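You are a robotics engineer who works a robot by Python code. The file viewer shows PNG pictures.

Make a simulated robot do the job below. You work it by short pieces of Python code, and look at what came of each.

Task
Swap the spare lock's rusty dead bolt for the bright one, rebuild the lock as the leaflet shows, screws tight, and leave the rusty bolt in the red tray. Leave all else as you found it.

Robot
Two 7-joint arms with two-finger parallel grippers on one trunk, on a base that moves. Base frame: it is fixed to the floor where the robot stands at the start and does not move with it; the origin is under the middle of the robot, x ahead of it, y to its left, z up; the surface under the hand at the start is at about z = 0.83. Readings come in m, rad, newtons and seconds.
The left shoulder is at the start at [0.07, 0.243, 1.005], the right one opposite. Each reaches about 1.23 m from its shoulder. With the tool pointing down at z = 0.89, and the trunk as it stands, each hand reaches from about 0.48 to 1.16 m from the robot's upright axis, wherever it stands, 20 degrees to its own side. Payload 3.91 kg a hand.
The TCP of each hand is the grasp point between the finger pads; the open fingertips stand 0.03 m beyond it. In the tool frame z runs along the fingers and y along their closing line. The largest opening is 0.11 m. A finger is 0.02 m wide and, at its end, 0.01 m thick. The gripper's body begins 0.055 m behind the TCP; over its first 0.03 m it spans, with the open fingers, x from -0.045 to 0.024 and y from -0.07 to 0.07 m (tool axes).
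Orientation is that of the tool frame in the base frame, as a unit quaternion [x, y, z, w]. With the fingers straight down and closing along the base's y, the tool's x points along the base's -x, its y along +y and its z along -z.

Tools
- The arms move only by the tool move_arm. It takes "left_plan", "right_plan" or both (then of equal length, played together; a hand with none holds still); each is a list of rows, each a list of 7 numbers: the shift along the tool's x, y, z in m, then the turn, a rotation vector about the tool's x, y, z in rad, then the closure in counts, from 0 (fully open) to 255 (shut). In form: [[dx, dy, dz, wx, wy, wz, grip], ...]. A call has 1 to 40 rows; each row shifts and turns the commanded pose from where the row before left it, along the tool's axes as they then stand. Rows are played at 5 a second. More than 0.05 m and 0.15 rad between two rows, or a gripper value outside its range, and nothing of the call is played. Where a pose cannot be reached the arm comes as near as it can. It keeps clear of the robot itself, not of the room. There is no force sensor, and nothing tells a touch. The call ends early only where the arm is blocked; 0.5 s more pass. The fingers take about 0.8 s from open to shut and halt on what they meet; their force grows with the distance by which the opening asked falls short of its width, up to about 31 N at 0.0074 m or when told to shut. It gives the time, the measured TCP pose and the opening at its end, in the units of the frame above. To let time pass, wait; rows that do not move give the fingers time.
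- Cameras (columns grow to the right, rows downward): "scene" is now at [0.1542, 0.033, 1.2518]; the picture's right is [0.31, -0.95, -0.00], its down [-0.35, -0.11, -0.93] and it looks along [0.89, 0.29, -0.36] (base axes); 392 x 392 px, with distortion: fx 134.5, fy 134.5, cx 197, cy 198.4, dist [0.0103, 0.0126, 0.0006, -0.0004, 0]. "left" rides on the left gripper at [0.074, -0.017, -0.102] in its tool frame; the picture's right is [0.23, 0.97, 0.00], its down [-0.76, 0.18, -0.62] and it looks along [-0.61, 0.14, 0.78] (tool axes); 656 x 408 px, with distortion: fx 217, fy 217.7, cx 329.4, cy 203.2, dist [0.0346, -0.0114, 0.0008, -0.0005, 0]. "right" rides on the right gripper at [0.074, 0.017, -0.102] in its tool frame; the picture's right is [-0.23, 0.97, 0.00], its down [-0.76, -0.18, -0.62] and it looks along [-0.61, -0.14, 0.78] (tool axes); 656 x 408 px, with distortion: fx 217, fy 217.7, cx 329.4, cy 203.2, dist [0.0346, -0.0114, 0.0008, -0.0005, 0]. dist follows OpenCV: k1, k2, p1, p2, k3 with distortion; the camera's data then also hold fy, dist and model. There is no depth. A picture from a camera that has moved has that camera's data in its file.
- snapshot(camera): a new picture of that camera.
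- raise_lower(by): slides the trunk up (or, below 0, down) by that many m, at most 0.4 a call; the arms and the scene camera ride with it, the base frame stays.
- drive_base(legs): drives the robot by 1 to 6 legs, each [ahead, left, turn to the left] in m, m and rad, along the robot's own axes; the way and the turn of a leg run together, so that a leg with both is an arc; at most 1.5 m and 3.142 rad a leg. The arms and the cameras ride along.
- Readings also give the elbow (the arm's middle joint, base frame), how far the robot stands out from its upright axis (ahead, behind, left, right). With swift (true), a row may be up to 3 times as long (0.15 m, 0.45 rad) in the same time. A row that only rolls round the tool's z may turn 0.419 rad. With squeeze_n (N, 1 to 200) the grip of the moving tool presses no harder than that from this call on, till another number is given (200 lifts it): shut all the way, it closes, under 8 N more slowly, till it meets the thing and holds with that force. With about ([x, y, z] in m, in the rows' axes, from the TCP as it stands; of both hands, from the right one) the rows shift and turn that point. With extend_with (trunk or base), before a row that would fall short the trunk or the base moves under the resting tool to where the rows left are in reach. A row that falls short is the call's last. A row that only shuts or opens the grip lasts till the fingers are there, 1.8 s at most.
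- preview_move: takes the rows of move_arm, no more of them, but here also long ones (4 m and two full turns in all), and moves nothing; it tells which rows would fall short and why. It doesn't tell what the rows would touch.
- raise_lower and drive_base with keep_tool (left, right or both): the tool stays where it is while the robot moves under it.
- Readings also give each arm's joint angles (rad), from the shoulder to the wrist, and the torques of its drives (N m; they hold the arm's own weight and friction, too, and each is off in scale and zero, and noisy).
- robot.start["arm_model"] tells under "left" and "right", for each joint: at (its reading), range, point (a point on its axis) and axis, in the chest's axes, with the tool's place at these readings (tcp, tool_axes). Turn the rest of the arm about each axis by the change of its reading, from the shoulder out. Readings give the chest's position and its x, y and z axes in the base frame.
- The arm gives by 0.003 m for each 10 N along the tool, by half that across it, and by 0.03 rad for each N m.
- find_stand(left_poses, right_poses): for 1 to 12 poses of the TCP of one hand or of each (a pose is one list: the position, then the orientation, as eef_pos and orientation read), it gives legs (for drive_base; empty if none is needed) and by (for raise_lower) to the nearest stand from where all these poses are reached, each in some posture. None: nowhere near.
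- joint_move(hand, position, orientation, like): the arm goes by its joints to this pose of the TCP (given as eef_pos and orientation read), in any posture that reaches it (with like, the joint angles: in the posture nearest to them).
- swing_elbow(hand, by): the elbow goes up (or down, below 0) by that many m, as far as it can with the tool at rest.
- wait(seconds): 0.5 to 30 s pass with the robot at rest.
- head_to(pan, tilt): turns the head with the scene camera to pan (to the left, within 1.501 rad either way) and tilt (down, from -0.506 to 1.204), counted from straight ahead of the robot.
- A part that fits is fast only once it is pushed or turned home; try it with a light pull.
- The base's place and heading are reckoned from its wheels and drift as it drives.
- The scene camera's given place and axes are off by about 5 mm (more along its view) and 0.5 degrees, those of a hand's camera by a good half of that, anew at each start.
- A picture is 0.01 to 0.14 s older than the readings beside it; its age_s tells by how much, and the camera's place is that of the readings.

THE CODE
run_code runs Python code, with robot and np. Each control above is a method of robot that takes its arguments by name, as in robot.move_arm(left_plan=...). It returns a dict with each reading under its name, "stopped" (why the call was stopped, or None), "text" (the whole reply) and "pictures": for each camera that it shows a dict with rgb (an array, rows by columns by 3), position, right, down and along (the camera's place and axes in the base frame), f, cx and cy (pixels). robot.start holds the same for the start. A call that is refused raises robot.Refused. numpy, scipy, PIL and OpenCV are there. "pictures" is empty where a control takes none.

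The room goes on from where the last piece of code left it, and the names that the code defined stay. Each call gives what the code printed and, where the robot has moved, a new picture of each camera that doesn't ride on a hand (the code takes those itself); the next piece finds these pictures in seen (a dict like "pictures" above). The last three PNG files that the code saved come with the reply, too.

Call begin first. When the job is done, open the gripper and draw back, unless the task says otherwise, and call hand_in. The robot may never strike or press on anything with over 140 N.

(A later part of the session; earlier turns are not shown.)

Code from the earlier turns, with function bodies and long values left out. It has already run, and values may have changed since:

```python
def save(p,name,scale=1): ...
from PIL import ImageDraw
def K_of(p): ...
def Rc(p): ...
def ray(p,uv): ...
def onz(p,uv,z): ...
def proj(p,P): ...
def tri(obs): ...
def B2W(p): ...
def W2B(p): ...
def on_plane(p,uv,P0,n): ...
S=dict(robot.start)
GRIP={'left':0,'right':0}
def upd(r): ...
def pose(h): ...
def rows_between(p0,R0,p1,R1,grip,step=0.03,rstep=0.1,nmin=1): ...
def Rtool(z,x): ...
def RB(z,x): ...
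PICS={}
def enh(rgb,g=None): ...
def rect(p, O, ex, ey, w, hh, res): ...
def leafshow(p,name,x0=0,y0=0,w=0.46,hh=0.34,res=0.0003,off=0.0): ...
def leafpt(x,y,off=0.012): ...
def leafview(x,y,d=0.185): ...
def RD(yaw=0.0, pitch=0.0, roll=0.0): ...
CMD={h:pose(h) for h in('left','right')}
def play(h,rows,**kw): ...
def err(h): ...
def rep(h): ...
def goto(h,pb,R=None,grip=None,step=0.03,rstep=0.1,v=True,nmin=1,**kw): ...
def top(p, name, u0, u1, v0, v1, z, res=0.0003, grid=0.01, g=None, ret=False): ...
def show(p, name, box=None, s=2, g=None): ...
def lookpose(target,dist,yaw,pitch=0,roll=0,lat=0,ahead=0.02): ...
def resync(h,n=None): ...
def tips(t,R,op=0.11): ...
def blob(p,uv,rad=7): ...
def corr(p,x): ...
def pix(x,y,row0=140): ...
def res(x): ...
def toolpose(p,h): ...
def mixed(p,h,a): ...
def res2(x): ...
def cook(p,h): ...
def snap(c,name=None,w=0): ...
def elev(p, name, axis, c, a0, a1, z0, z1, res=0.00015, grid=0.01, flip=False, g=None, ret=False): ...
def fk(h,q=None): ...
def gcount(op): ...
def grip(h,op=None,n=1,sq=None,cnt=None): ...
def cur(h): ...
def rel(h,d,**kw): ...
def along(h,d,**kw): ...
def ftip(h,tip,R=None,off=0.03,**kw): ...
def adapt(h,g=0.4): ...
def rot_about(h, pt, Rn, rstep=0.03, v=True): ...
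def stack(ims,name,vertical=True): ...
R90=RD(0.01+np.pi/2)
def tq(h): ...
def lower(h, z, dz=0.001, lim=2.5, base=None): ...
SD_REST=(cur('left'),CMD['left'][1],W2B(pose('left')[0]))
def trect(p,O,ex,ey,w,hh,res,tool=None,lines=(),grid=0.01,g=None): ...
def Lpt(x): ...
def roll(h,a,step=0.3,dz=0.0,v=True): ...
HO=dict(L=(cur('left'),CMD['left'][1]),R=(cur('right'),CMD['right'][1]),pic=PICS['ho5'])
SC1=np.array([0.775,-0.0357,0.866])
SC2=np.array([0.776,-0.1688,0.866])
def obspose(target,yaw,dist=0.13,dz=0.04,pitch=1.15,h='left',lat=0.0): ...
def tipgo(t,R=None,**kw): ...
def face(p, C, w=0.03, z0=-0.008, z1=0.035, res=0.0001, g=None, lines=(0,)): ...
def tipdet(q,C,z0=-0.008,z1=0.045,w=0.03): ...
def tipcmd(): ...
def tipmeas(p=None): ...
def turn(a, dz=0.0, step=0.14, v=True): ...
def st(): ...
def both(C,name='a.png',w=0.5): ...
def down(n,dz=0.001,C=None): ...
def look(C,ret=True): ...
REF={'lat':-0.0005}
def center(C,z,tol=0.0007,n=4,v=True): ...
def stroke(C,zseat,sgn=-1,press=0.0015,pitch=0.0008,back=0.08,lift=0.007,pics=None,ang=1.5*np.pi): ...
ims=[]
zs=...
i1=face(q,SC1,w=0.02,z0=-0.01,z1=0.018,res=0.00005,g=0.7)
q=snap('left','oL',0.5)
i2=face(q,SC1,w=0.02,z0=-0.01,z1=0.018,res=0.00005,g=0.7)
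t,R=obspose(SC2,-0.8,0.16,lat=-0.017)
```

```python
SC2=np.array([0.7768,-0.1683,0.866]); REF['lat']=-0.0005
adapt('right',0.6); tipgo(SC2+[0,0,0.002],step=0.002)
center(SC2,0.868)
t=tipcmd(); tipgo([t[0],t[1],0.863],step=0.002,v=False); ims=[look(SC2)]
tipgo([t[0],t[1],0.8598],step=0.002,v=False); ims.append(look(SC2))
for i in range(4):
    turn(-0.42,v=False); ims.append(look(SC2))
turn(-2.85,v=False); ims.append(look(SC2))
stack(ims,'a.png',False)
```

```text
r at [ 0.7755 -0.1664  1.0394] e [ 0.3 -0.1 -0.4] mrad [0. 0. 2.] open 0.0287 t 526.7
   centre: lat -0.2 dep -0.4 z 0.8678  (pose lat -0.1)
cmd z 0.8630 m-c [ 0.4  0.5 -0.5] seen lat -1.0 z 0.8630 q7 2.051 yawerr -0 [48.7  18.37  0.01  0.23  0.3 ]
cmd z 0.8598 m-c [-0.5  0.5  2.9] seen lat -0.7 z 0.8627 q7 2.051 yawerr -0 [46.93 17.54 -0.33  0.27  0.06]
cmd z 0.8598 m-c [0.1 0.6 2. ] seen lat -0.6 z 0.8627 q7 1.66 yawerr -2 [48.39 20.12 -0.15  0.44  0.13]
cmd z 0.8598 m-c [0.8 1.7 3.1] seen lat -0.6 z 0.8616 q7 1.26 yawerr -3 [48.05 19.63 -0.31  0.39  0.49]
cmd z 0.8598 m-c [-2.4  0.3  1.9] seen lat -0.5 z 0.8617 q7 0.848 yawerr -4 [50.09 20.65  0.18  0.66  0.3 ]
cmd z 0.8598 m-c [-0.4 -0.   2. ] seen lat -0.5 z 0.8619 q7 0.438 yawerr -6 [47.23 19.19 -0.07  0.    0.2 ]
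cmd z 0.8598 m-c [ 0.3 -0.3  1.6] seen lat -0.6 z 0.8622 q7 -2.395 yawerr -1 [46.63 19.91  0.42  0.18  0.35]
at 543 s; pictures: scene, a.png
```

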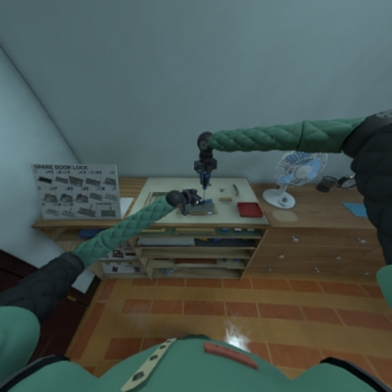

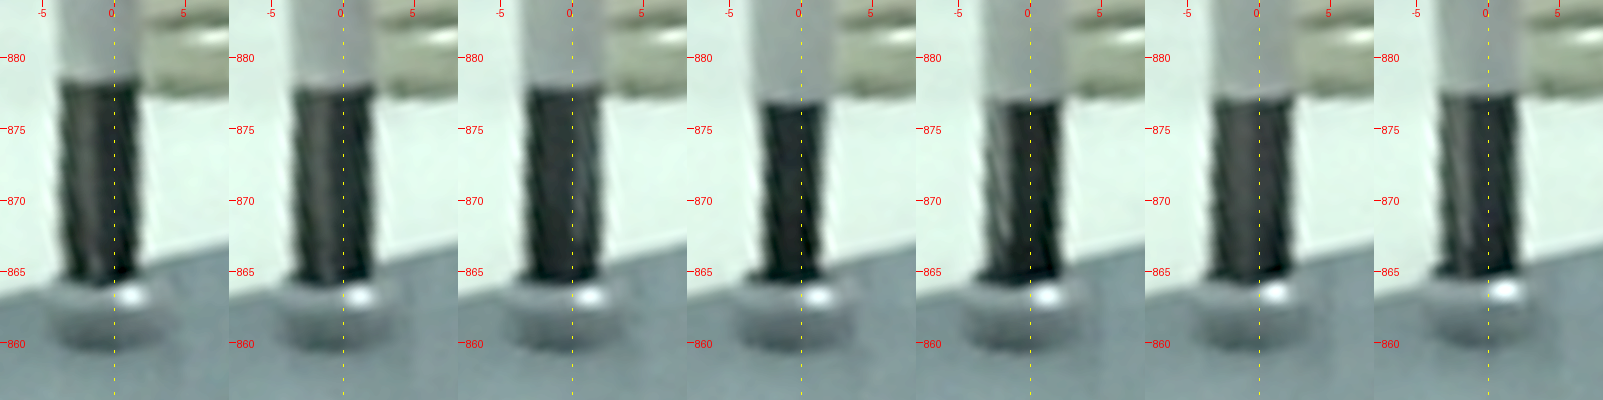

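```python
ims=[]; zs=0.8622
for k in range(7):
    pp=[]; z_=stroke(SC2,zs,pics=pp); ims.append(pp[-1]); print('---',z_); d_=z_-zs; zs=z_
    if d_<0.0003 or d_>0.0011: break
stack(ims,'a.png',False)
```

```text
centre: lat -0.8 dep -0.7 z 0.8663  (pose lat -0.9)
   centre: lat -0.4 dep 1.0 z 0.8669  (pose lat -1.2)
   centre: lat 0.5 dep -1.3 z 0.8670  (pose lat 0.1)
   centre: lat 0.2 dep 0.2 z 0.8666  (pose lat -1.0)
cmd z 0.8607 m-c [-0.7  0.5  1.9] seen lat -0.5 z 0.8622 q7 2.321 yawerr -1 [45.11 18.01  0.07  0.22  0.05]
cmd z 0.8613 m-c [1.6 0.2 1.6] seen lat -0.6 z 0.8629 q7 -2.395 yawerr -2 [45.33 19.14  0.05  0.11  0.4 ]
--- 0.86285
   centre: lat 1.0 dep 0.2 z 0.8670  (pose lat 1.1)
   centre: lat 0.1 dep -0.2 z 0.8675  (pose lat -1.5)
cmd z 0.8614 m-c [-0.   0.4  1.4] seen lat -0.5 z 0.8627 q7 2.332 yawerr -0 [46.32 18.66  0.35 -0.2   0.12]
cmd z 0.8620 m-c [ 0.8 -1.2  1.5] seen lat -0.7 z 0.8634 q7 -2.398 yawerr 6 [46.74 18.29 -0.4   0.15  0.09]
--- 0.8633500000000001
   centre: lat 0.2 dep 0.7 z 0.8680  (pose lat 0.0)
cmd z 0.8619 m-c [-0.6  2.   1.6] seen lat -0.7 z 0.8633 q7 2.314 yawerr 2 [46.06 18.32 -0.03  0.37  0.25]
cmd z 0.8625 m-c [ 0.9 -0.   1.6] seen lat -0.6 z 0.8641 q7 -2.398 yawerr 3 [47.16 18.32 -0.23  0.33  0.4 ]
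--- 0.8640500000000001
   centre: lat -0.0 dep 1.5 z 0.8688  (pose lat -0.3)
   centre: lat 0.1 dep 0.7 z 0.8688  (pose lat -0.9)
cmd z 0.8626 m-c [0.6 0.3 2.1] seen lat -0.6 z 0.8639 q7 2.318 yawerr 2 [48.61 18.6   0.2   0.5   0.23]
cmd z 0.8632 m-c [ 1.3 -0.9  1.6] seen lat -0.6 z 0.8646 q7 -2.388 yawerr 1 [45.69 21.23 -0.03 -0.15  0.35]
--- 0.86455
   centre: lat 1.4 dep -0.8 z 0.8677  (pose lat 1.2)
   centre: lat 0.2 dep 0.0 z 0.8680  (pose lat -1.3)
cmd z 0.8631 m-c [-0.3  0.3  2.1] seen lat -0.7 z 0.8646 q7 2.302 yawerr 1 [45.74 16.9  -0.08  0.3   0.27]
cmd z 0.8636 m-c [-0.7  0.2  1.9] seen lat -0.6 z 0.8654 q7 -2.396 yawerr 4 [45.3  19.93  0.01  0.33  0.43]
--- 0.8653500000000001
   centre: lat 0.4 dep -0.1 z 0.8696  (pose lat -0.1)
cmd z 0.8639 m-c [0.1 0.9 1.2] seen lat -0.5 z 0.8652 q7 2.325 yawerr 2 [48.48 18.21  0.13  0.45  0.17]
cmd z 0.8645 m-c [-0.  -0.7  1.7] seen lat -0.5 z 0.8659 q7 -2.393 yawerr 5 [46.86 18.81  0.69  0.67  0.22]
--- 0.86585
   centre: lat 1.8 dep 0.1 z 0.8695  (pose lat 1.5)
   centre: lat 0.2 dep -0.0 z 0.8697  (pose lat -0.2)
cmd z 0.8644 m-c [-0.7 -0.2  1.7] seen lat -1.0 z 0.8666 q7 2.327 yawerr -0 [45.97 17.86  0.05  0.14  0.14]
cmd z 0.8649 m-c [-1. -2. -0.] seen lat -0.4 z 0.8658 q7 -2.4 yawerr 8 [46.53 18.89 -0.05  0.32 -0.05]
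--- 0.86575
at 701 s; pictures: scene, a.png
```

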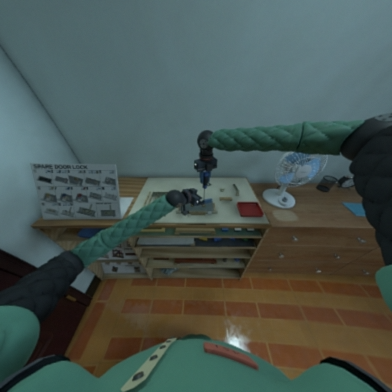

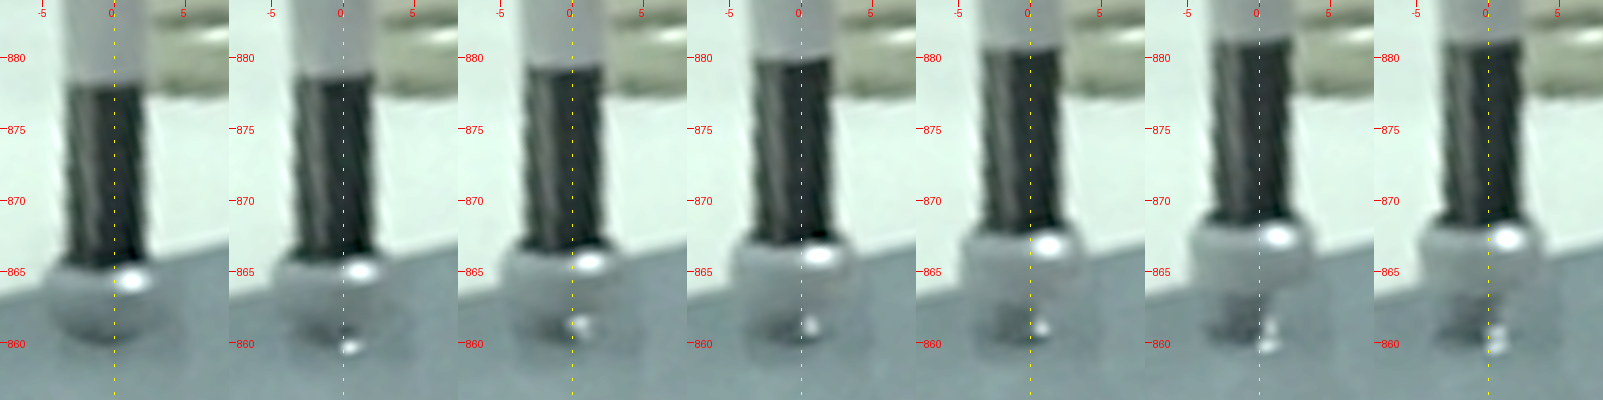

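```python
t=tipcmd(); tipgo([t[0],t[1],0.876],step=0.002)
q=snap('left','oL',0.5); i1=face(q,SC2,w=0.02,z0=-0.01,z1=0.018,res=0.00005,g=0.7)
tipgo([t[0],t[1],0.92],step=0.01)
rel('left',[-0.04,0.05,0.05])
def yawof(h): x=W2B(CMD[h][1].apply([1,0,0])); return np.arctan2(-x[1],-x[0])
print(yawof('right'),S['right_joint angles'])
roll('right',(yawof('right')-0.524)%(2*np.pi))
goto('right',HO['R'][0],HO['R'][1]); adapt('right'); print(S['right_joint angles'])
zL=W2B(HO['L'][1].apply([0,0,1]))
goto('left',HO['L'][0]-0.09*zL,HO['L'][1],grip=gcount(0.06)); adapt('left'); print(fk('left')[3:6])
goto('left',HO['L'][0],HO['L'][1],step=0.012)
q=snap('left','hb0',0.5); i2=trect(q,[-0.04,0.04,0.023],[0,-1,0],[1,0,0],0.08,0.13,0.00016,lines=[0]); i2.save('b.png')
p=snap('right','hb0R'); i3=trect(p,[0,0.04,-0.05],[0,-1,0],[0,0,1],0.08,0.24,0.0002,lines=[0]); i3.save('c.png'); i1.save('a.png')
```

```text
r at [ 0.7799 -0.1665  1.047 ] e [ 0.4  0.2 -0.8] mrad [-1.  1.  5.] open 0.0287 t 702.1
r at [ 0.7778 -0.1675  1.0904] e [-1.6 -0.7 -1.4] mrad [-1. -1.  5.] open 0.0287 t 704.1
l at [ 0.7107 -0.0938  0.9834] e [-0.5 -0.1  2.1] mrad [-3. -2.  6.] open 0.1099 t 705.1
-2.70978936197102 [1.845, 0.532, -1.772, 1.731, 1.789, -1.47, -2.407]
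r at [ 0.7785 -0.167   1.091 ] e [-1.  -0.3 -0.8] mrad [3. 1. 0.] open 0.0287 t 707.7
r at [ 0.8601 -0.1353  1.0883] e [ 0.7  2.2 -1.1] mrad [ 1. -0.  5.] open 0.0287 t 708.8
[1.962, 0.361, -2.0, 1.484, 1.958, -1.337, 0.475]
l at [ 0.8033 -0.0423  1.0308] e [-1.2  0.3  1.2] mrad [ 0. -1. -2.] open 0.0599 t 711.1
[[0.3767 0.4982 0.9842]
 [0.4997 0.3901 0.9932]
 [0.7001 0.1207 1.0428]]
l at [ 0.8495 -0.1204  1.032 ] e [0.  0.1 2.5] mrad [-1. -0. -3.] open 0.0599 t 713.3
at 714 s; pictures: scene, b.png, c.png, a.png
```

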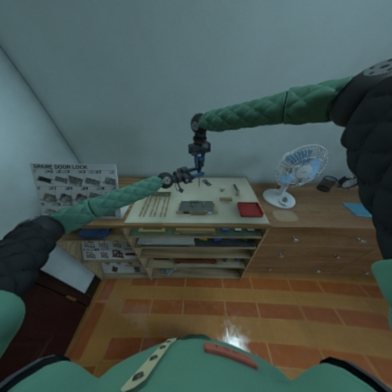

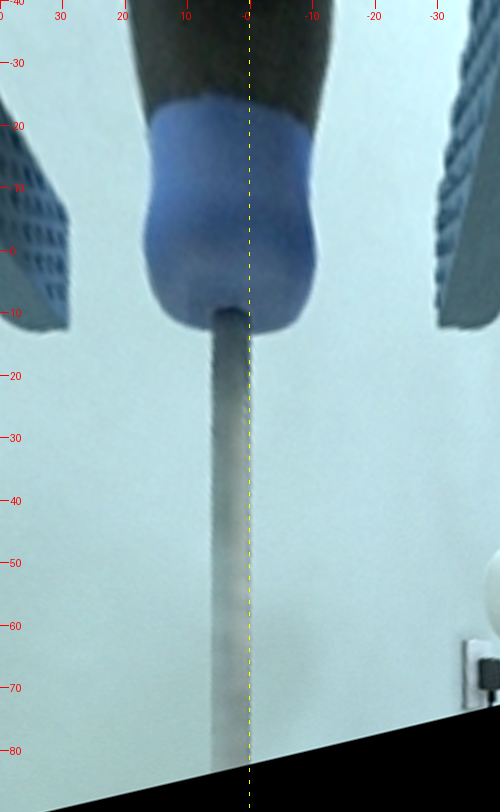

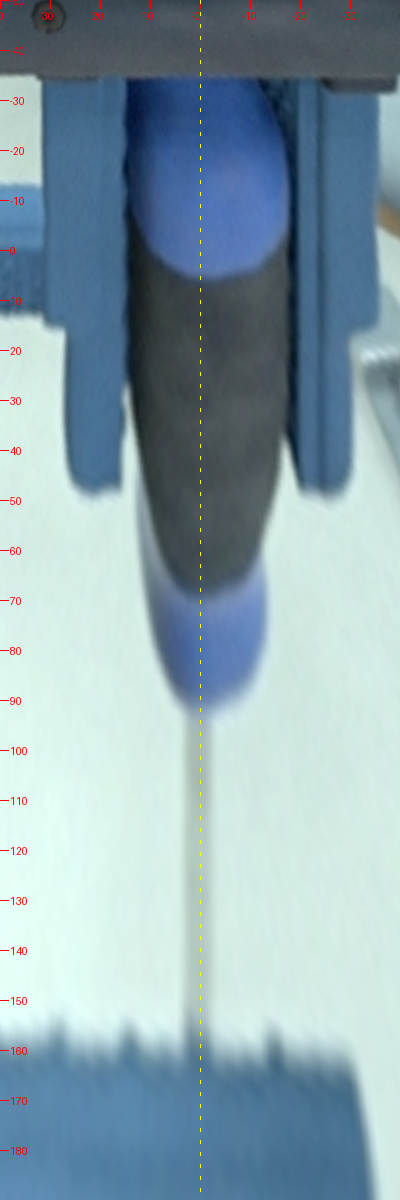

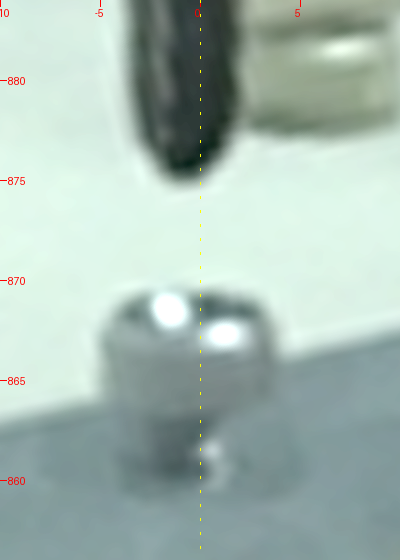

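```python
play('left',[[0.001,0.003,0,0,0,0,GRIP['left']]]); rep('left')
grip('left',cnt=255,sq=200)
grip('right',0.06)
q=snap('left','hb1',0.5); i2=trect(q,[-0.04,0.04,0.023],[0,-1,0],[1,0,0],0.08,0.13,0.00016,lines=[0])
along('right',-0.09,step=0.015)
goto('right',[0.78,-0.36,1.15],RD(0))
assert 0.022<S['left_opening']<0.029
goto('left',SD_REST[0]+[-0.05,-0.08,0.17],SD_REST[1],rstep=0.08); adapt('left')
goto('left',SD_REST[0]+[0,0,0.04]); adapt('left')
goto('left',SD_REST[0]+[0,0,0.007],step=0.008)
q=snap('left','hb2',0.5); i3=trect(q,[-0.04,0.04,0.023],[0,-1,0],[1,0,0],0.08,0.13,0.00016,lines=[0]); stack([i2,i3],'a.png',False)
lower('left',SD_REST[0][2]-0.003,lim=2.0)
```

```text
l at [ 0.8535 -0.1183  1.029 ] e [1.4 0.7 0.5] mrad [ 3.  0. -3.] open 0.0599 t 714.4
l at [ 0.8533 -0.1199  1.0294] e [ 1.2 -0.9  0.9] mrad [-7. -6. -4.] open 0.0265 t 715.1
r at [ 0.8597 -0.1354  1.0889] e [-0.   1.3 -0.1] mrad [ 1. -2.  0.] open 0.0599 t 716.3
r at [ 0.8596 -0.1373  1.1792] e [-0.  -1.2  0.2] mrad [ 1. -4.  0.] open 0.0599 t 718.5
r at [ 0.7797 -0.3606  1.1505] e [-0.3 -0.6  0.5] mrad [7. 3. 5.] open 0.0599 t 721.0
l at [0.9411 0.0217 1.0442] e [0.7 0.7 1.2] mrad [ 2. -2. -4.] open 0.0265 t 726.2
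l at [0.9879 0.1005 0.9135] e [-2.5 -0.4  0.5] mrad [-0. -3. -4.] open 0.0265 t 727.9
l at [0.9912 0.1026 0.881 ] e [0.8 1.7 1. ] mrad [-0. -2. -2.] open 0.0265 t 729.3
  cmd 0.8790 meas 0.8794 [0.5 0.5 0.4] [-1. -0. -1.] [58.46 17.18  0.49 -0.06]
  cmd 0.8780 meas 0.8784 [0.8 0.7 0.4] [ 1. -0. -2.] [58.15 16.35  0.39 -0.11]
  cmd 0.8770 meas 0.8774 [0.9 0.1 0.4] [ 1. -0. -2.] [57.67 17.49 -0.14 -0.08]
  cmd 0.8760 meas 0.8758 [ 0.8  0.6 -0.2] [ 1. -0. -1.] [57.75 17.08  0.62  0.01]
  cmd 0.8750 meas 0.8758 [0.8 0.6 0.8] [ 1. -0. -1.] [57.9  16.31 -0.07 -0.08]
  cmd 0.8740 meas 0.8732 [ 1.5 -0.7 -0.8] [ 3. -2. -2.] [58.1  16.29  0.43  0.1 ]
  cmd 0.8730 meas 0.8739 [0.7 0.7 0.9] [ 3. -2. -2.] [58.66 17.65 -0.3  -0.04]
  cmd 0.8720 meas 0.8738 [0.8 0.6 1.8] [ 3. -2. -2.] [58.9  16.91  0.28 -0.08]
  cmd 0.8710 meas 0.8727 [ 1.  -0.8  1.7] [ 3. -2. -2.] [58.41 17.25 -0.58 -0.06]
  cmd 0.8700 meas 0.8710 [ 2.2 -0.6  1. ] [ 1. -0.  0.] [58.63 17.11  0.55  0.  ]
at 734 s; pictures: scene, a.png
```

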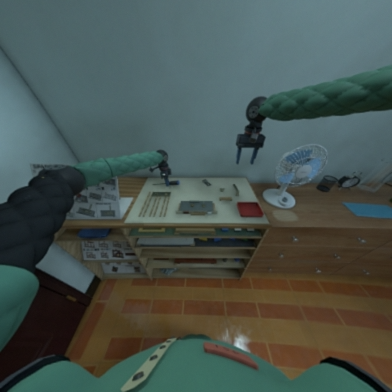

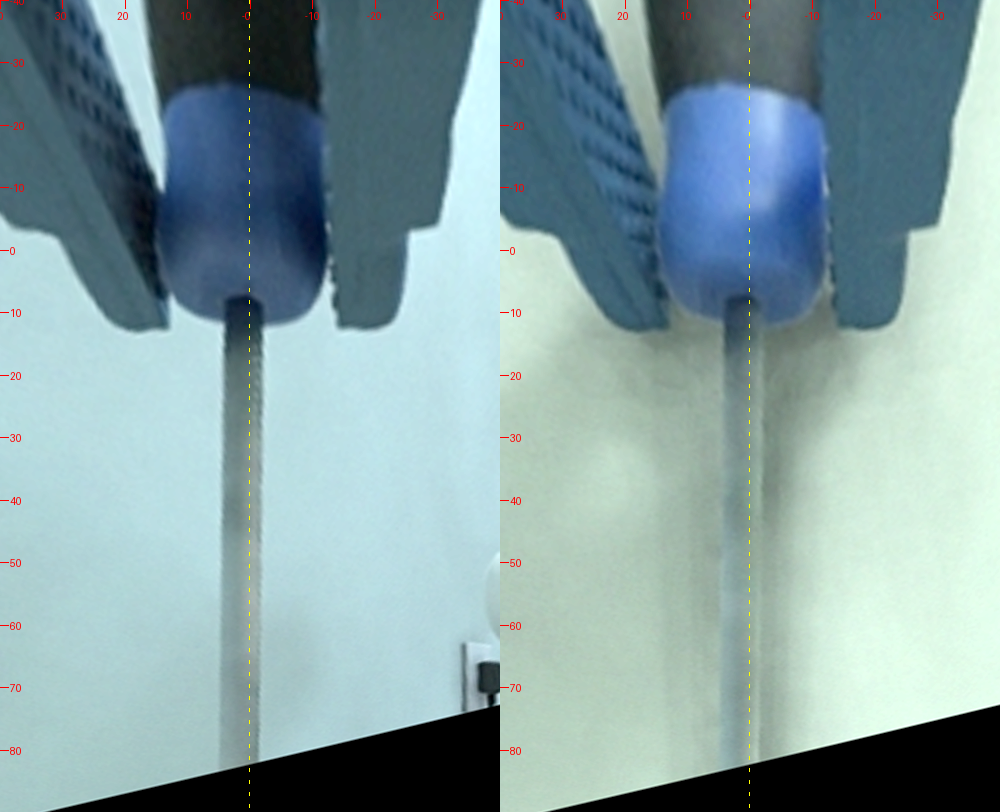

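```python
lower('left',0.868,lim=1.5,base=0.7)
SD_REST2=(cur('left'),CMD['left'][1])
grip('left',0.045)
rel('left',[0,0,0.08],step=0.012)
q=snap('left','sd4',0.5); top(q,'a.png',0.95,1.04,-0.02,0.24,0.853,0.00018)
```

```text
cmd 0.8690 meas 0.8700 [ 1.9 -1.1  1. ] [ 1. -0.  0.] [57.46 17.21  0.45 -0.09]
  cmd 0.8680 meas 0.8699 [ 2.1 -1.   1.9] [ 0.  1. -3.] [56.64 15.94  0.83  0.29]
l at [0.9927 0.1002 0.8696] e [ 2.4 -0.7  1.6] mrad [ 0.  1. -3.] open 0.0443 t 736.2
l at [0.9906 0.0987 0.9479] e [ 0.3 -2.2 -0.1] mrad [-1. -0. -2.] open 0.0444 t 738.1
at 739 s; pictures: scene, a.png
```

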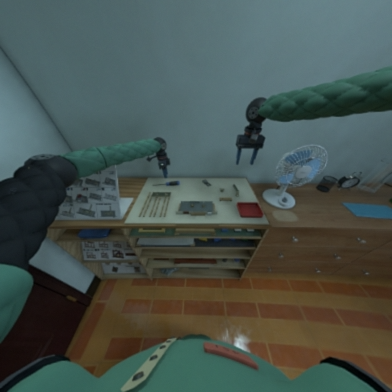

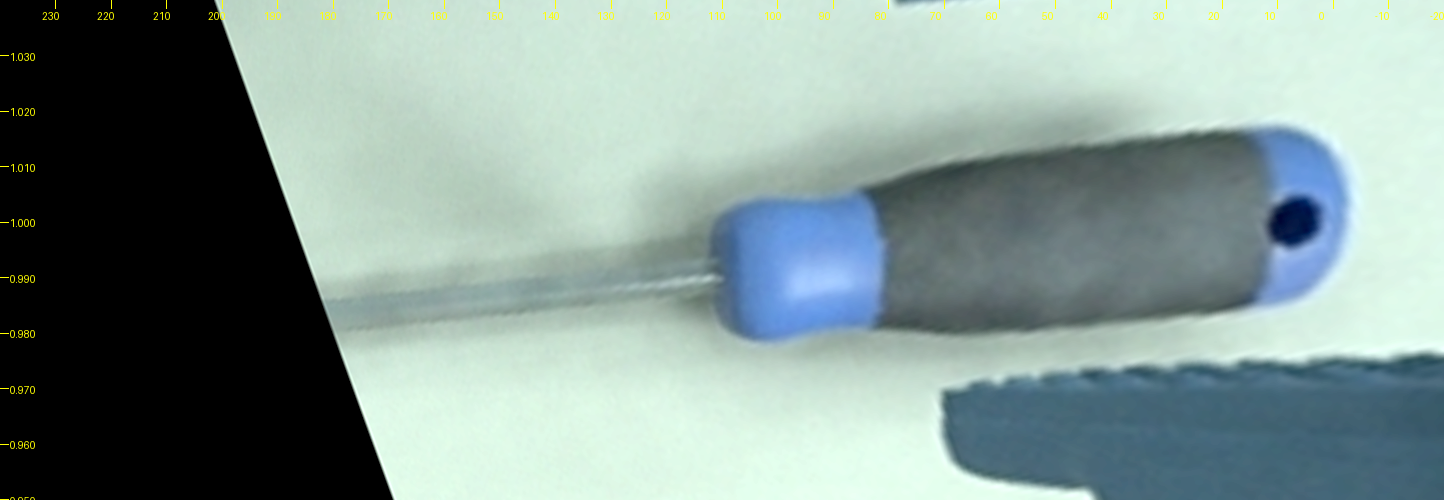

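```python
goto('left',[0.80,0.08,1.05],RD(-0.3,0.3),grip=0)
goto('left',[0.62,0.0,1.02],RD(0,0.9))
def lowobs(C,yaw=0.0,camu=0.565,camz=0.885,pitch=1.3):
    d=(C[0]-camu)/np.cos(yaw); return obspose(C,yaw,d,camz-C[2],pitch,lat=-0.017)
t,R=lowobs(SC1); print(t,tips(t,R)); goto('left',t,R); adapt('left'); print(fk('left')[3:6])
goto('right',[0.775,-0.08,1.03],R90,grip=gcount(0.02)); adapt('right')
goto('right',[0.775,-0.0357,0.94],R90); adapt('right')
goto('right',[0.775,-0.0357,0.905],R90,step=0.008)
def both2(C,name='a.png',w=0.5,zp=None,half=0.02,res=0.00006,z0=-0.012,z1=0.028,hand='right',obs='left',mark=0.029):
    q=snap(obs,'oL',w); p=snap(hand,'oR'); zp=C[2] if zp is None else zp
    i1=face(q,C,w=2*half,z0=z0,z1=z0+2*half,res=res,g=0.7); i2=top(p,None,C[0]-half,C[0]+half,C[1]-half,C[1]+half,zp,res,0.005,ret=True)
    d=ImageDraw.Draw(i2); tp,tR=p['tool']; t=W2B(tp+tR.apply([0,0,mark]))
    x,y=(C[1]+half-t[1])/res,(C[0]+half-t[0])/res; d.line([(x-10,y),(x+10,y)],fill=(255,0,0)); d.line([(x,y-10),(x,y+10)],fill=(255,0,0))
    stack([i1,i2.resize(i1.size)],name,False); print('fingertip centre',t,'obs right',i1.ex)
both2(SC1,zp=0.870)
```

```text
l at [0.8023 0.0787 1.0501] e [ 2.3 -1.3  0.1] mrad [-0. -3. -2.] open 0.1098 t 742.1
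l at [0.6223 0.0005 1.0207] e [2.3 0.5 0.7] mrad [-1.  4.  2.] open 0.1098 t 744.1
[ 0.6845 -0.0353  0.928 ] [[ 0.7161 -0.1003  0.9296]
 [ 0.7161  0.0297  0.9296]
 [ 0.7108 -0.1003  0.9104]
 [ 0.7108  0.0297  0.9104]]
l at [ 0.6859 -0.0371  0.9308] e [ 1.4 -1.8  2.8] mrad [2. 1. 7.] open 0.1098 t 746.1
[[ 0.4828  0.4441  1.1121]
 [ 0.5101  0.2901  1.0625]
 [ 0.4951 -0.0406  0.9877]]
r at [ 0.7741 -0.0803  1.0298] e [-0.9 -0.3 -0.2] mrad [6. 5. 4.] open 0.0197 t 750.5
r at [ 0.7761 -0.0392  0.9392] e [ 1.1 -3.5 -0.8] mrad [ 1. -2.  4.] open 0.0197 t 751.7
r at [ 0.7731 -0.0359  0.9043] e [-1.9 -0.2 -0.7] mrad [ 1. -2.  4.] open 0.0197 t 753.2
fingertip centre [ 0.7733 -0.0364  0.8748] obs right [ 0.0785 -0.9969  0.    ]
at 754 s; pictures: scene, a.png
```

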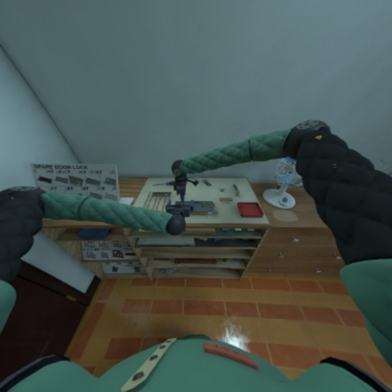

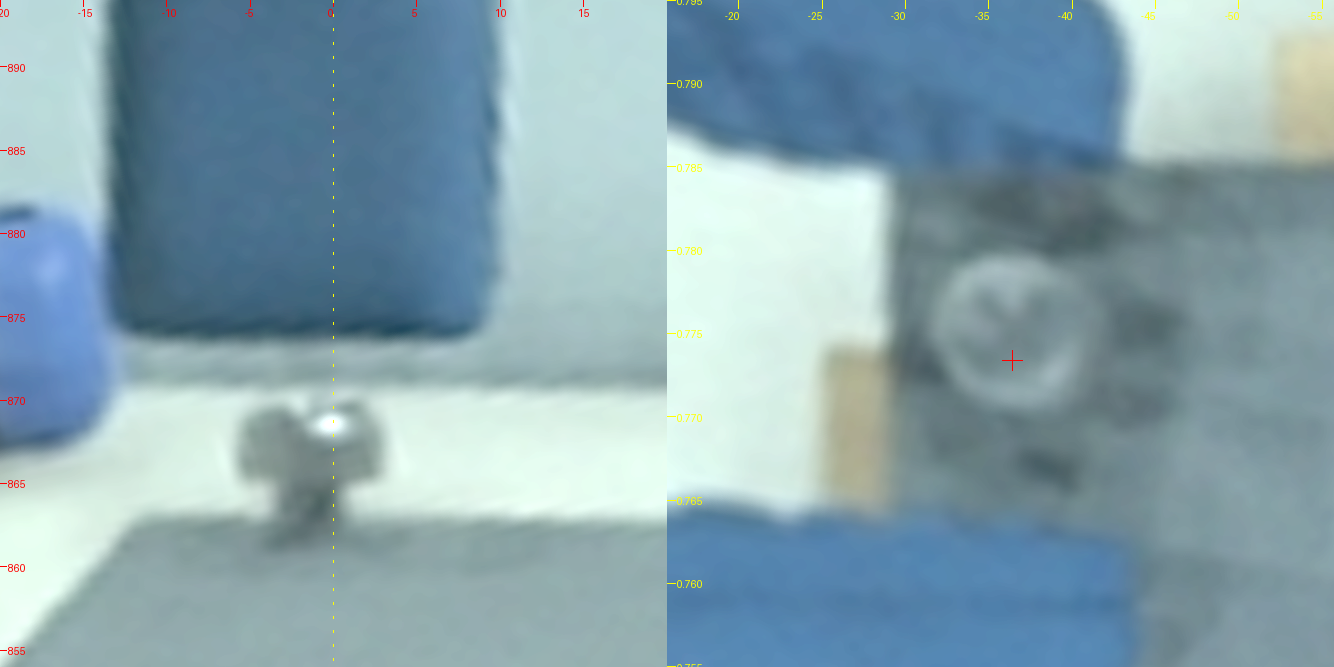

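```python
rel('right',[0.0018,0,-0.0098],step=0.003)
both2(SC1,zp=0.870)
```

```text
r at [ 0.7753 -0.0362  0.8955] e [-1.5 -0.5  0.3] mrad [ 1. -2.  4.] open 0.0197 t 754.8
fingertip centre [ 0.7755 -0.0367  0.8662] obs right [ 0.0783 -0.9969  0.    ]
at 755 s; pictures: scene, a.png
```

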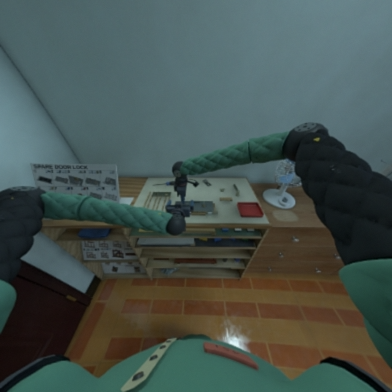

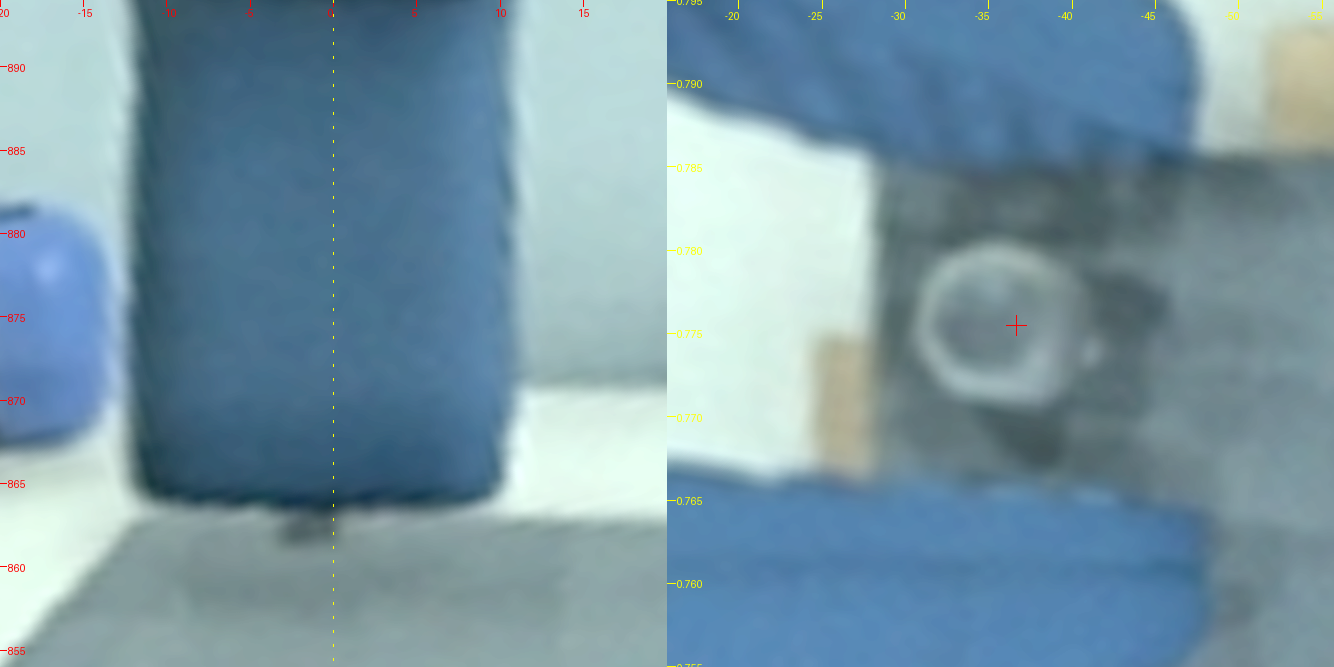

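```python
grip('right',cnt=255,sq=15)
both2(SC1,'a.png',zp=0.870); SCREW1_SEAT=(PICS['oR'],PICS['oL'],cur('right'))
rel('right',[0,0,0.003],step=0.001); both2(SC1,'b.png',zp=0.8615)
rel('right',[0,0,0.006],step=0.002); both2(SC1,'c.png',zp=0.8615)
```

```text
r at [ 0.7757 -0.0365  0.8956] e [-1.1 -0.8  0.4] mrad [2. 1. 1.] open 0.0079 t 756.3
fingertip centre [ 0.7754 -0.0373  0.8666] obs right [ 0.0783 -0.9969  0.    ]
r at [ 0.7755 -0.0361  0.8966] e [-1.3 -0.4 -1.6] mrad [0. 3. 1.] open 0.0079 t 758.2
fingertip centre [ 0.7759 -0.0361  0.868 ] obs right [ 0.0783 -0.9969  0.    ]
r at [ 0.7753 -0.0354  0.9035] e [-1.5  0.3 -0.7] mrad [2. 1. 1.] open 0.0079 t 759.8
fingertip centre [ 0.7746 -0.0357  0.8742] obs right [ 0.0784 -0.9969  0.    ]
at 760 s; pictures: scene, a.png, b.png, c.png
```

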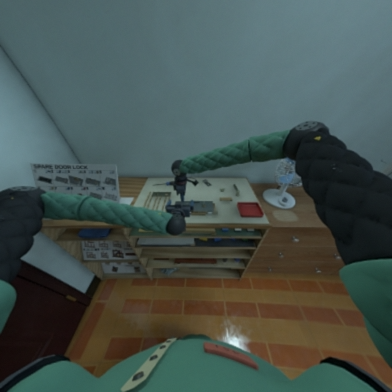

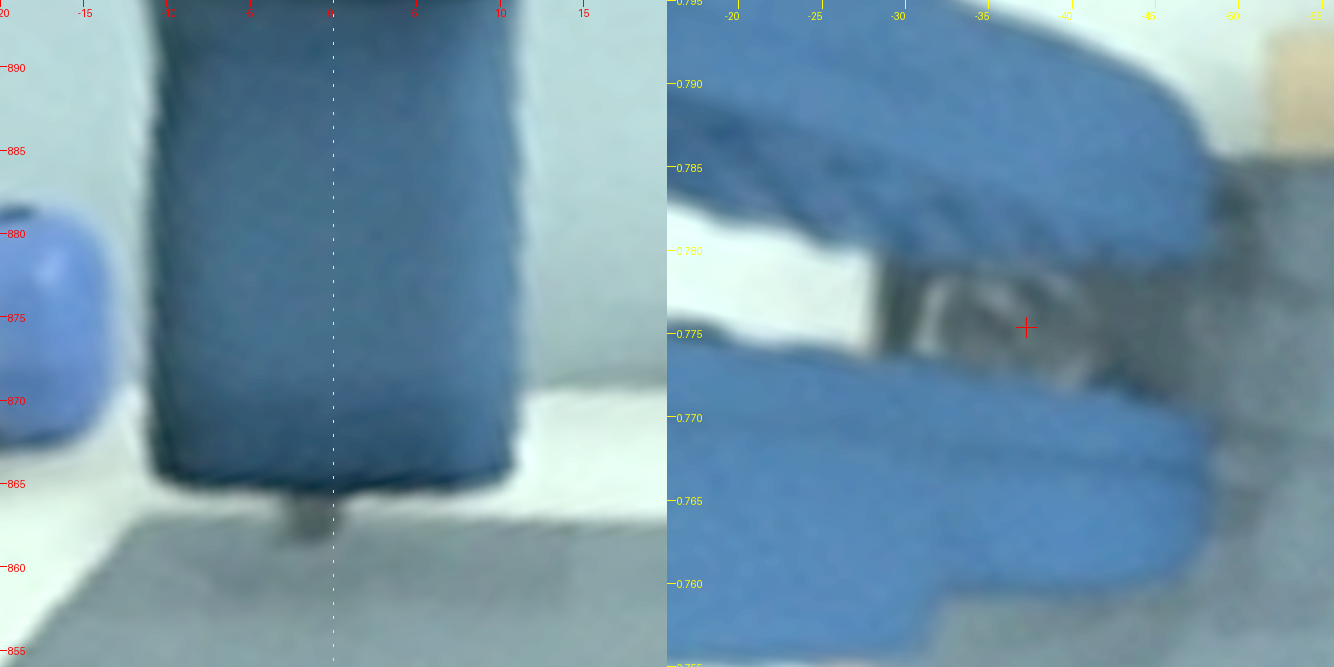

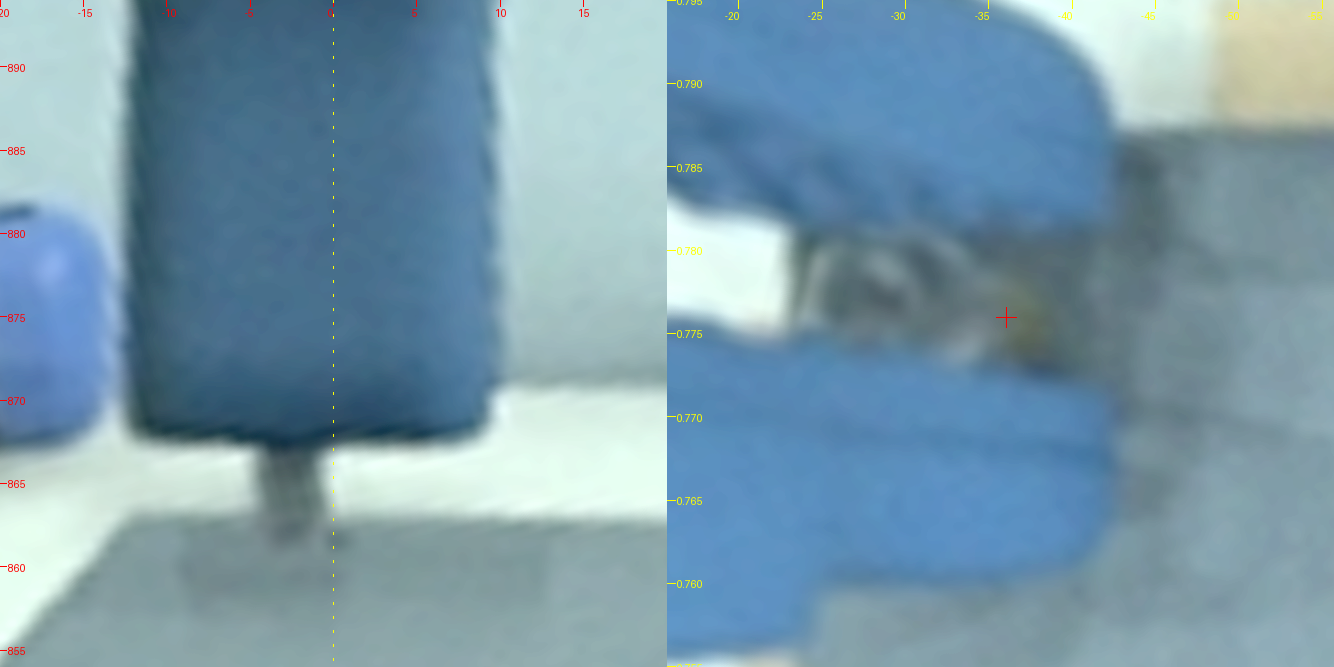

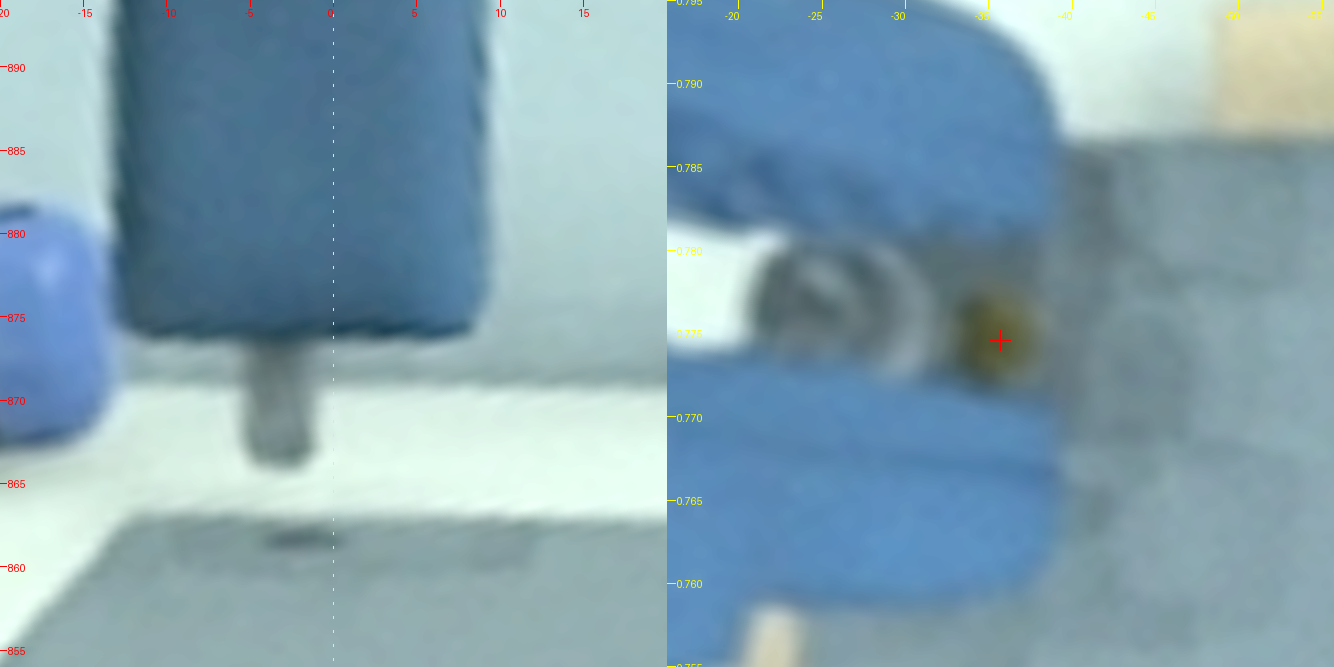

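```python
rel('right',[0,0,0.07],step=0.015)
HB1=np.array([0.8266,-0.2932,0.851]); HB2=np.array([0.827,-0.3332,0.851])
goto('right',[HB1[0],HB1[1]-0.001,0.96],R90); adapt('right')
t,R=lowobs(HB1+[0,-0.02,0],camu=0.575,camz=0.885); goto('left',t,R); adapt('left')
goto('right',[HB1[0],HB1[1]-0.001,0.92],R90,step=0.01); adapt('right')
goto('right',[HB1[0],HB1[1]-0.001,0.8925],R90,step=0.006)
both2(HB1)
```

```text
r at [ 0.773  -0.0334  0.9742] e [-3.8  2.3  0. ] mrad [2. 1. 1.] open 0.0079 t 761.8
r at [ 0.8265 -0.2954  0.9587] e [-0.1 -1.2 -1.3] mrad [2. 1. 1.] open 0.0079 t 764.6
l at [ 0.6952 -0.3138  0.9301] e [ 0.7 -1.   2.1] mrad [1. 2. 1.] open 0.1098 t 767.2
r at [ 0.8256 -0.2947  0.9202] e [-1.  -0.5  0.2] mrad [4. 1. 1.] open 0.0079 t 768.9
r at [ 0.8258 -0.2923  0.8926] e [-0.8  1.9  0.1] mrad [3. 2. 1.] open 0.0079 t 770.3
fingertip centre [ 0.8258 -0.2928  0.8645] obs right [ 0.144  -0.9896  0.    ]
at 771 s; pictures: scene, a.png
```

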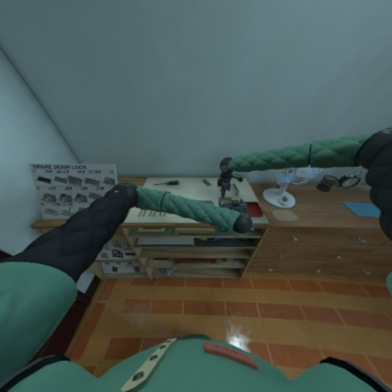

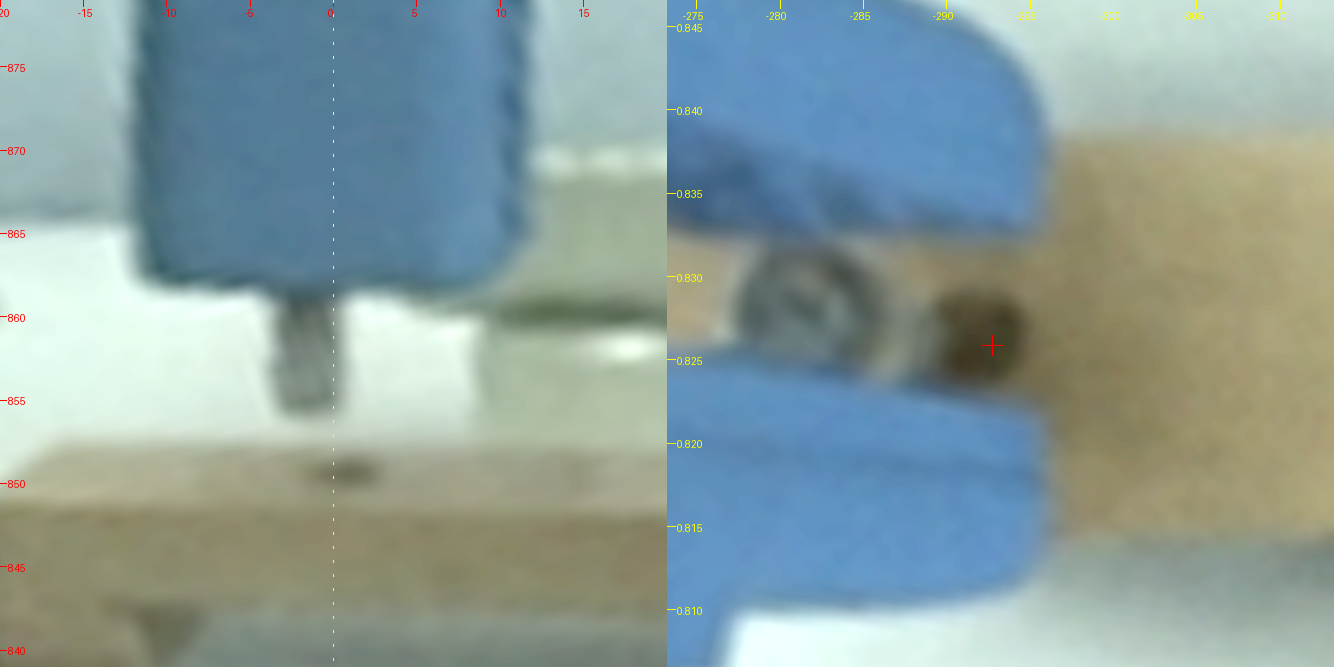

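```python
rel('right',[0.0007,-0.0019,-0.002],step=0.002); both2(HB1)
```

```text
r at [ 0.8261 -0.2957  0.8905] e [-1.2  0.4 -0. ] mrad [4. 1. 1.] open 0.0079 t 771.6
fingertip centre [ 0.826  -0.296   0.8611] obs right [ 0.1438 -0.9896  0.    ]
at 772 s; pictures: scene, a.png
```

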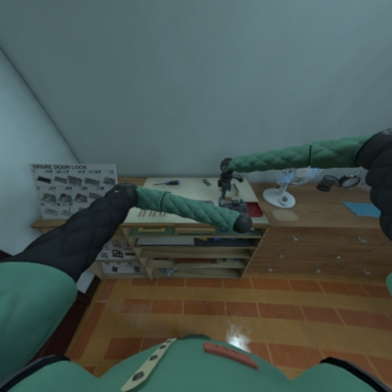

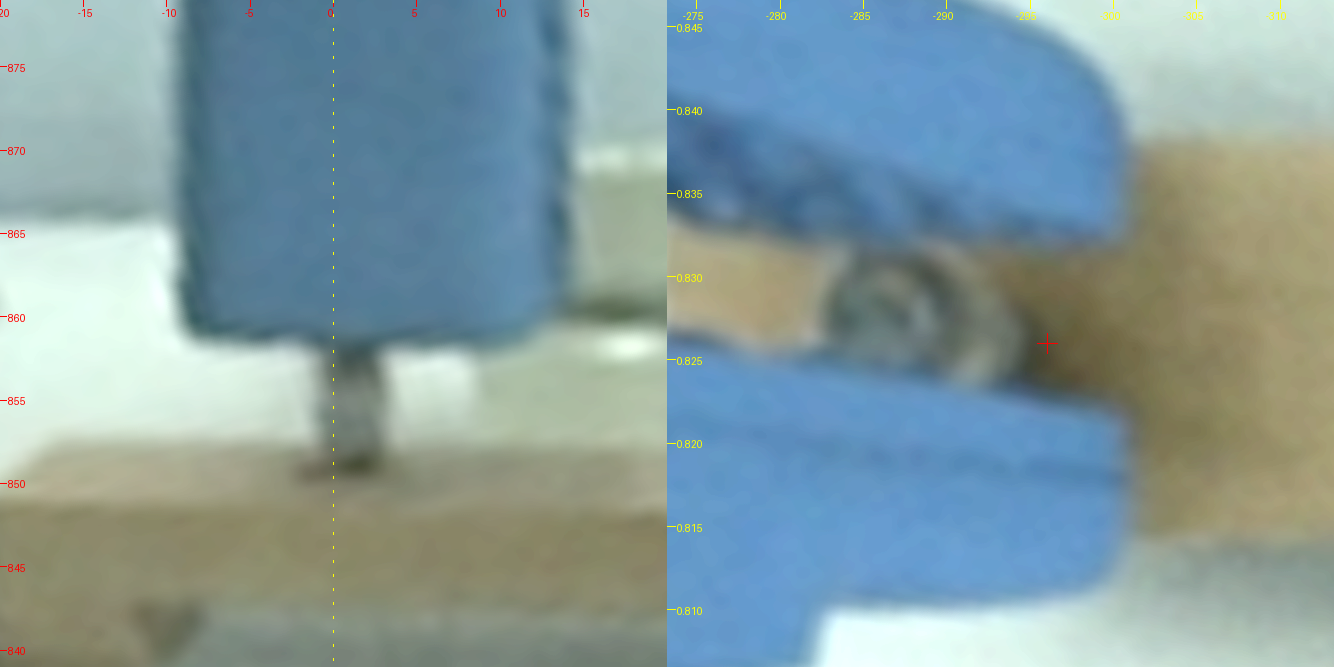

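```python
rel('right',[0.0002,0.0004,-0.001],step=0.002)
lower('right',0.8865,lim=1.6,base=0.2); both2(HB1)
```

```text
r at [ 0.8261 -0.2957  0.8904] e [-1.4  0.   0.9] mrad [4. 1. 1.] open 0.0079 t 772.3
  cmd 0.8885 meas 0.8877 [-1.   0.5 -0.8] [4. 1. 1.] [49.26 19.71  2.02  0.27]
  cmd 0.8875 meas 0.8884 [-1.   0.3  0.9] [4. 1. 1.] [52.27 20.64  1.99  0.12]
  cmd 0.8865 meas 0.8859 [-1.6 -0.3 -0.6] [4. 1. 1.] [51.21 21.2   1.8   0.15]
fingertip centre [ 0.8261 -0.2957  0.8572] obs right [ 0.1438 -0.9896  0.    ]
at 774 s; pictures: scene, a.png
```

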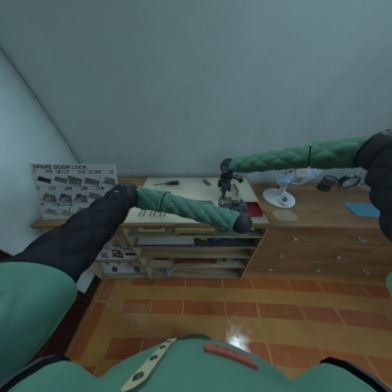

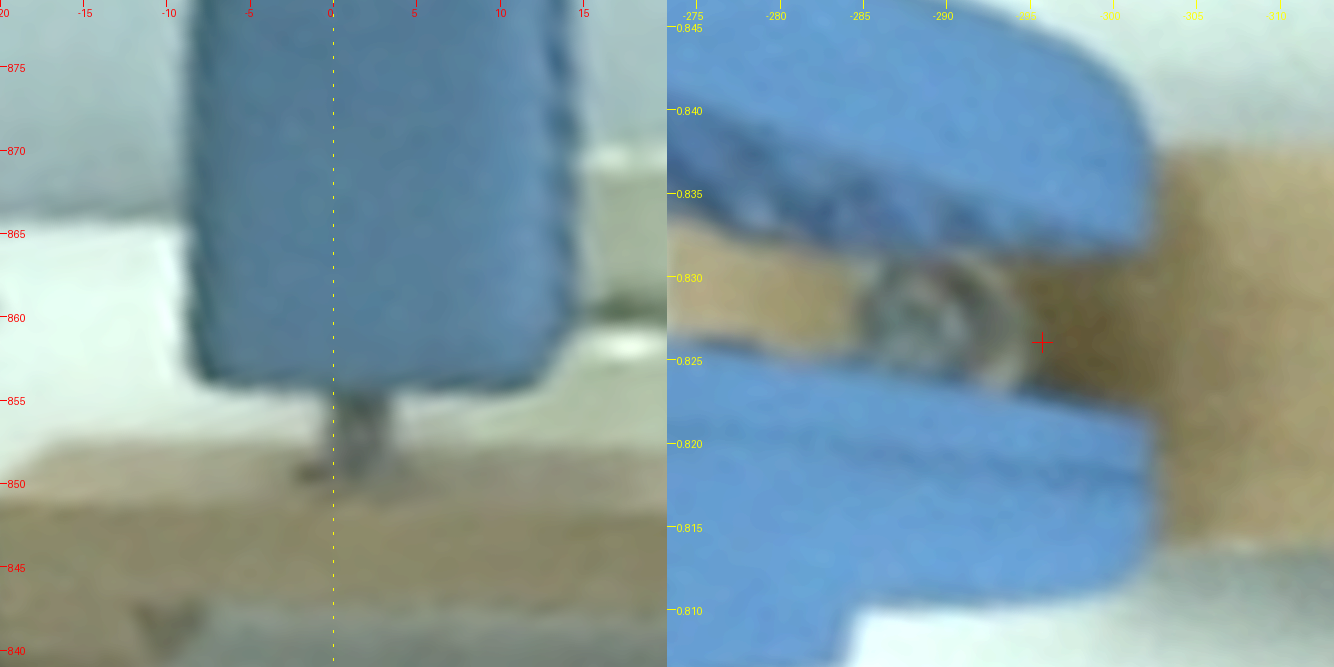

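```python
rel('right',[0,0.0007,-0.001]); lower('right',0.8828,lim=1.6,base=0.2); both2(HB1,'a.png')
grip('right',0.02)
rel('right',[0,0,0.012],step=0.004); both2(HB1,'b.png',zp=0.855)
```

```text
r at [ 0.8266 -0.2952  0.8864] e [-0.9 -0.2  0.9] mrad [4. 1. 1.] open 0.0079 t 774.6
  cmd 0.8845 meas 0.8861 [-0.7 -0.8  1.6] [4. 1. 1.] [50.68 19.66  3.44  0.48]
  cmd 0.8835 meas 0.8835 [-1.2  0.8 -0. ] [4. 1. 1.] [51.54 20.21  2.43  0.06]
  cmd 0.8828 meas 0.8835 [-1.1  0.8  0.7] [4. 1. 1.] [52.16 20.61  3.18  0.12]
fingertip centre [ 0.8262 -0.2944  0.8547] obs right [ 0.1438 -0.9896  0.    ]
r at [ 0.8266 -0.2947  0.883 ] e [-0.9  0.3  0.2] mrad [-7.  2.  1.] open 0.0203 t 777.2
r at [ 0.8264 -0.2944  0.8954] e [-1.1  0.6  0.6] mrad [-7.  2.  1.] open 0.0203 t 778.2
fingertip centre [ 0.8261 -0.2948  0.8663] obs right [ 0.1439 -0.9896  0.    ]
at 779 s; pictures: scene, a.png, b.png
```

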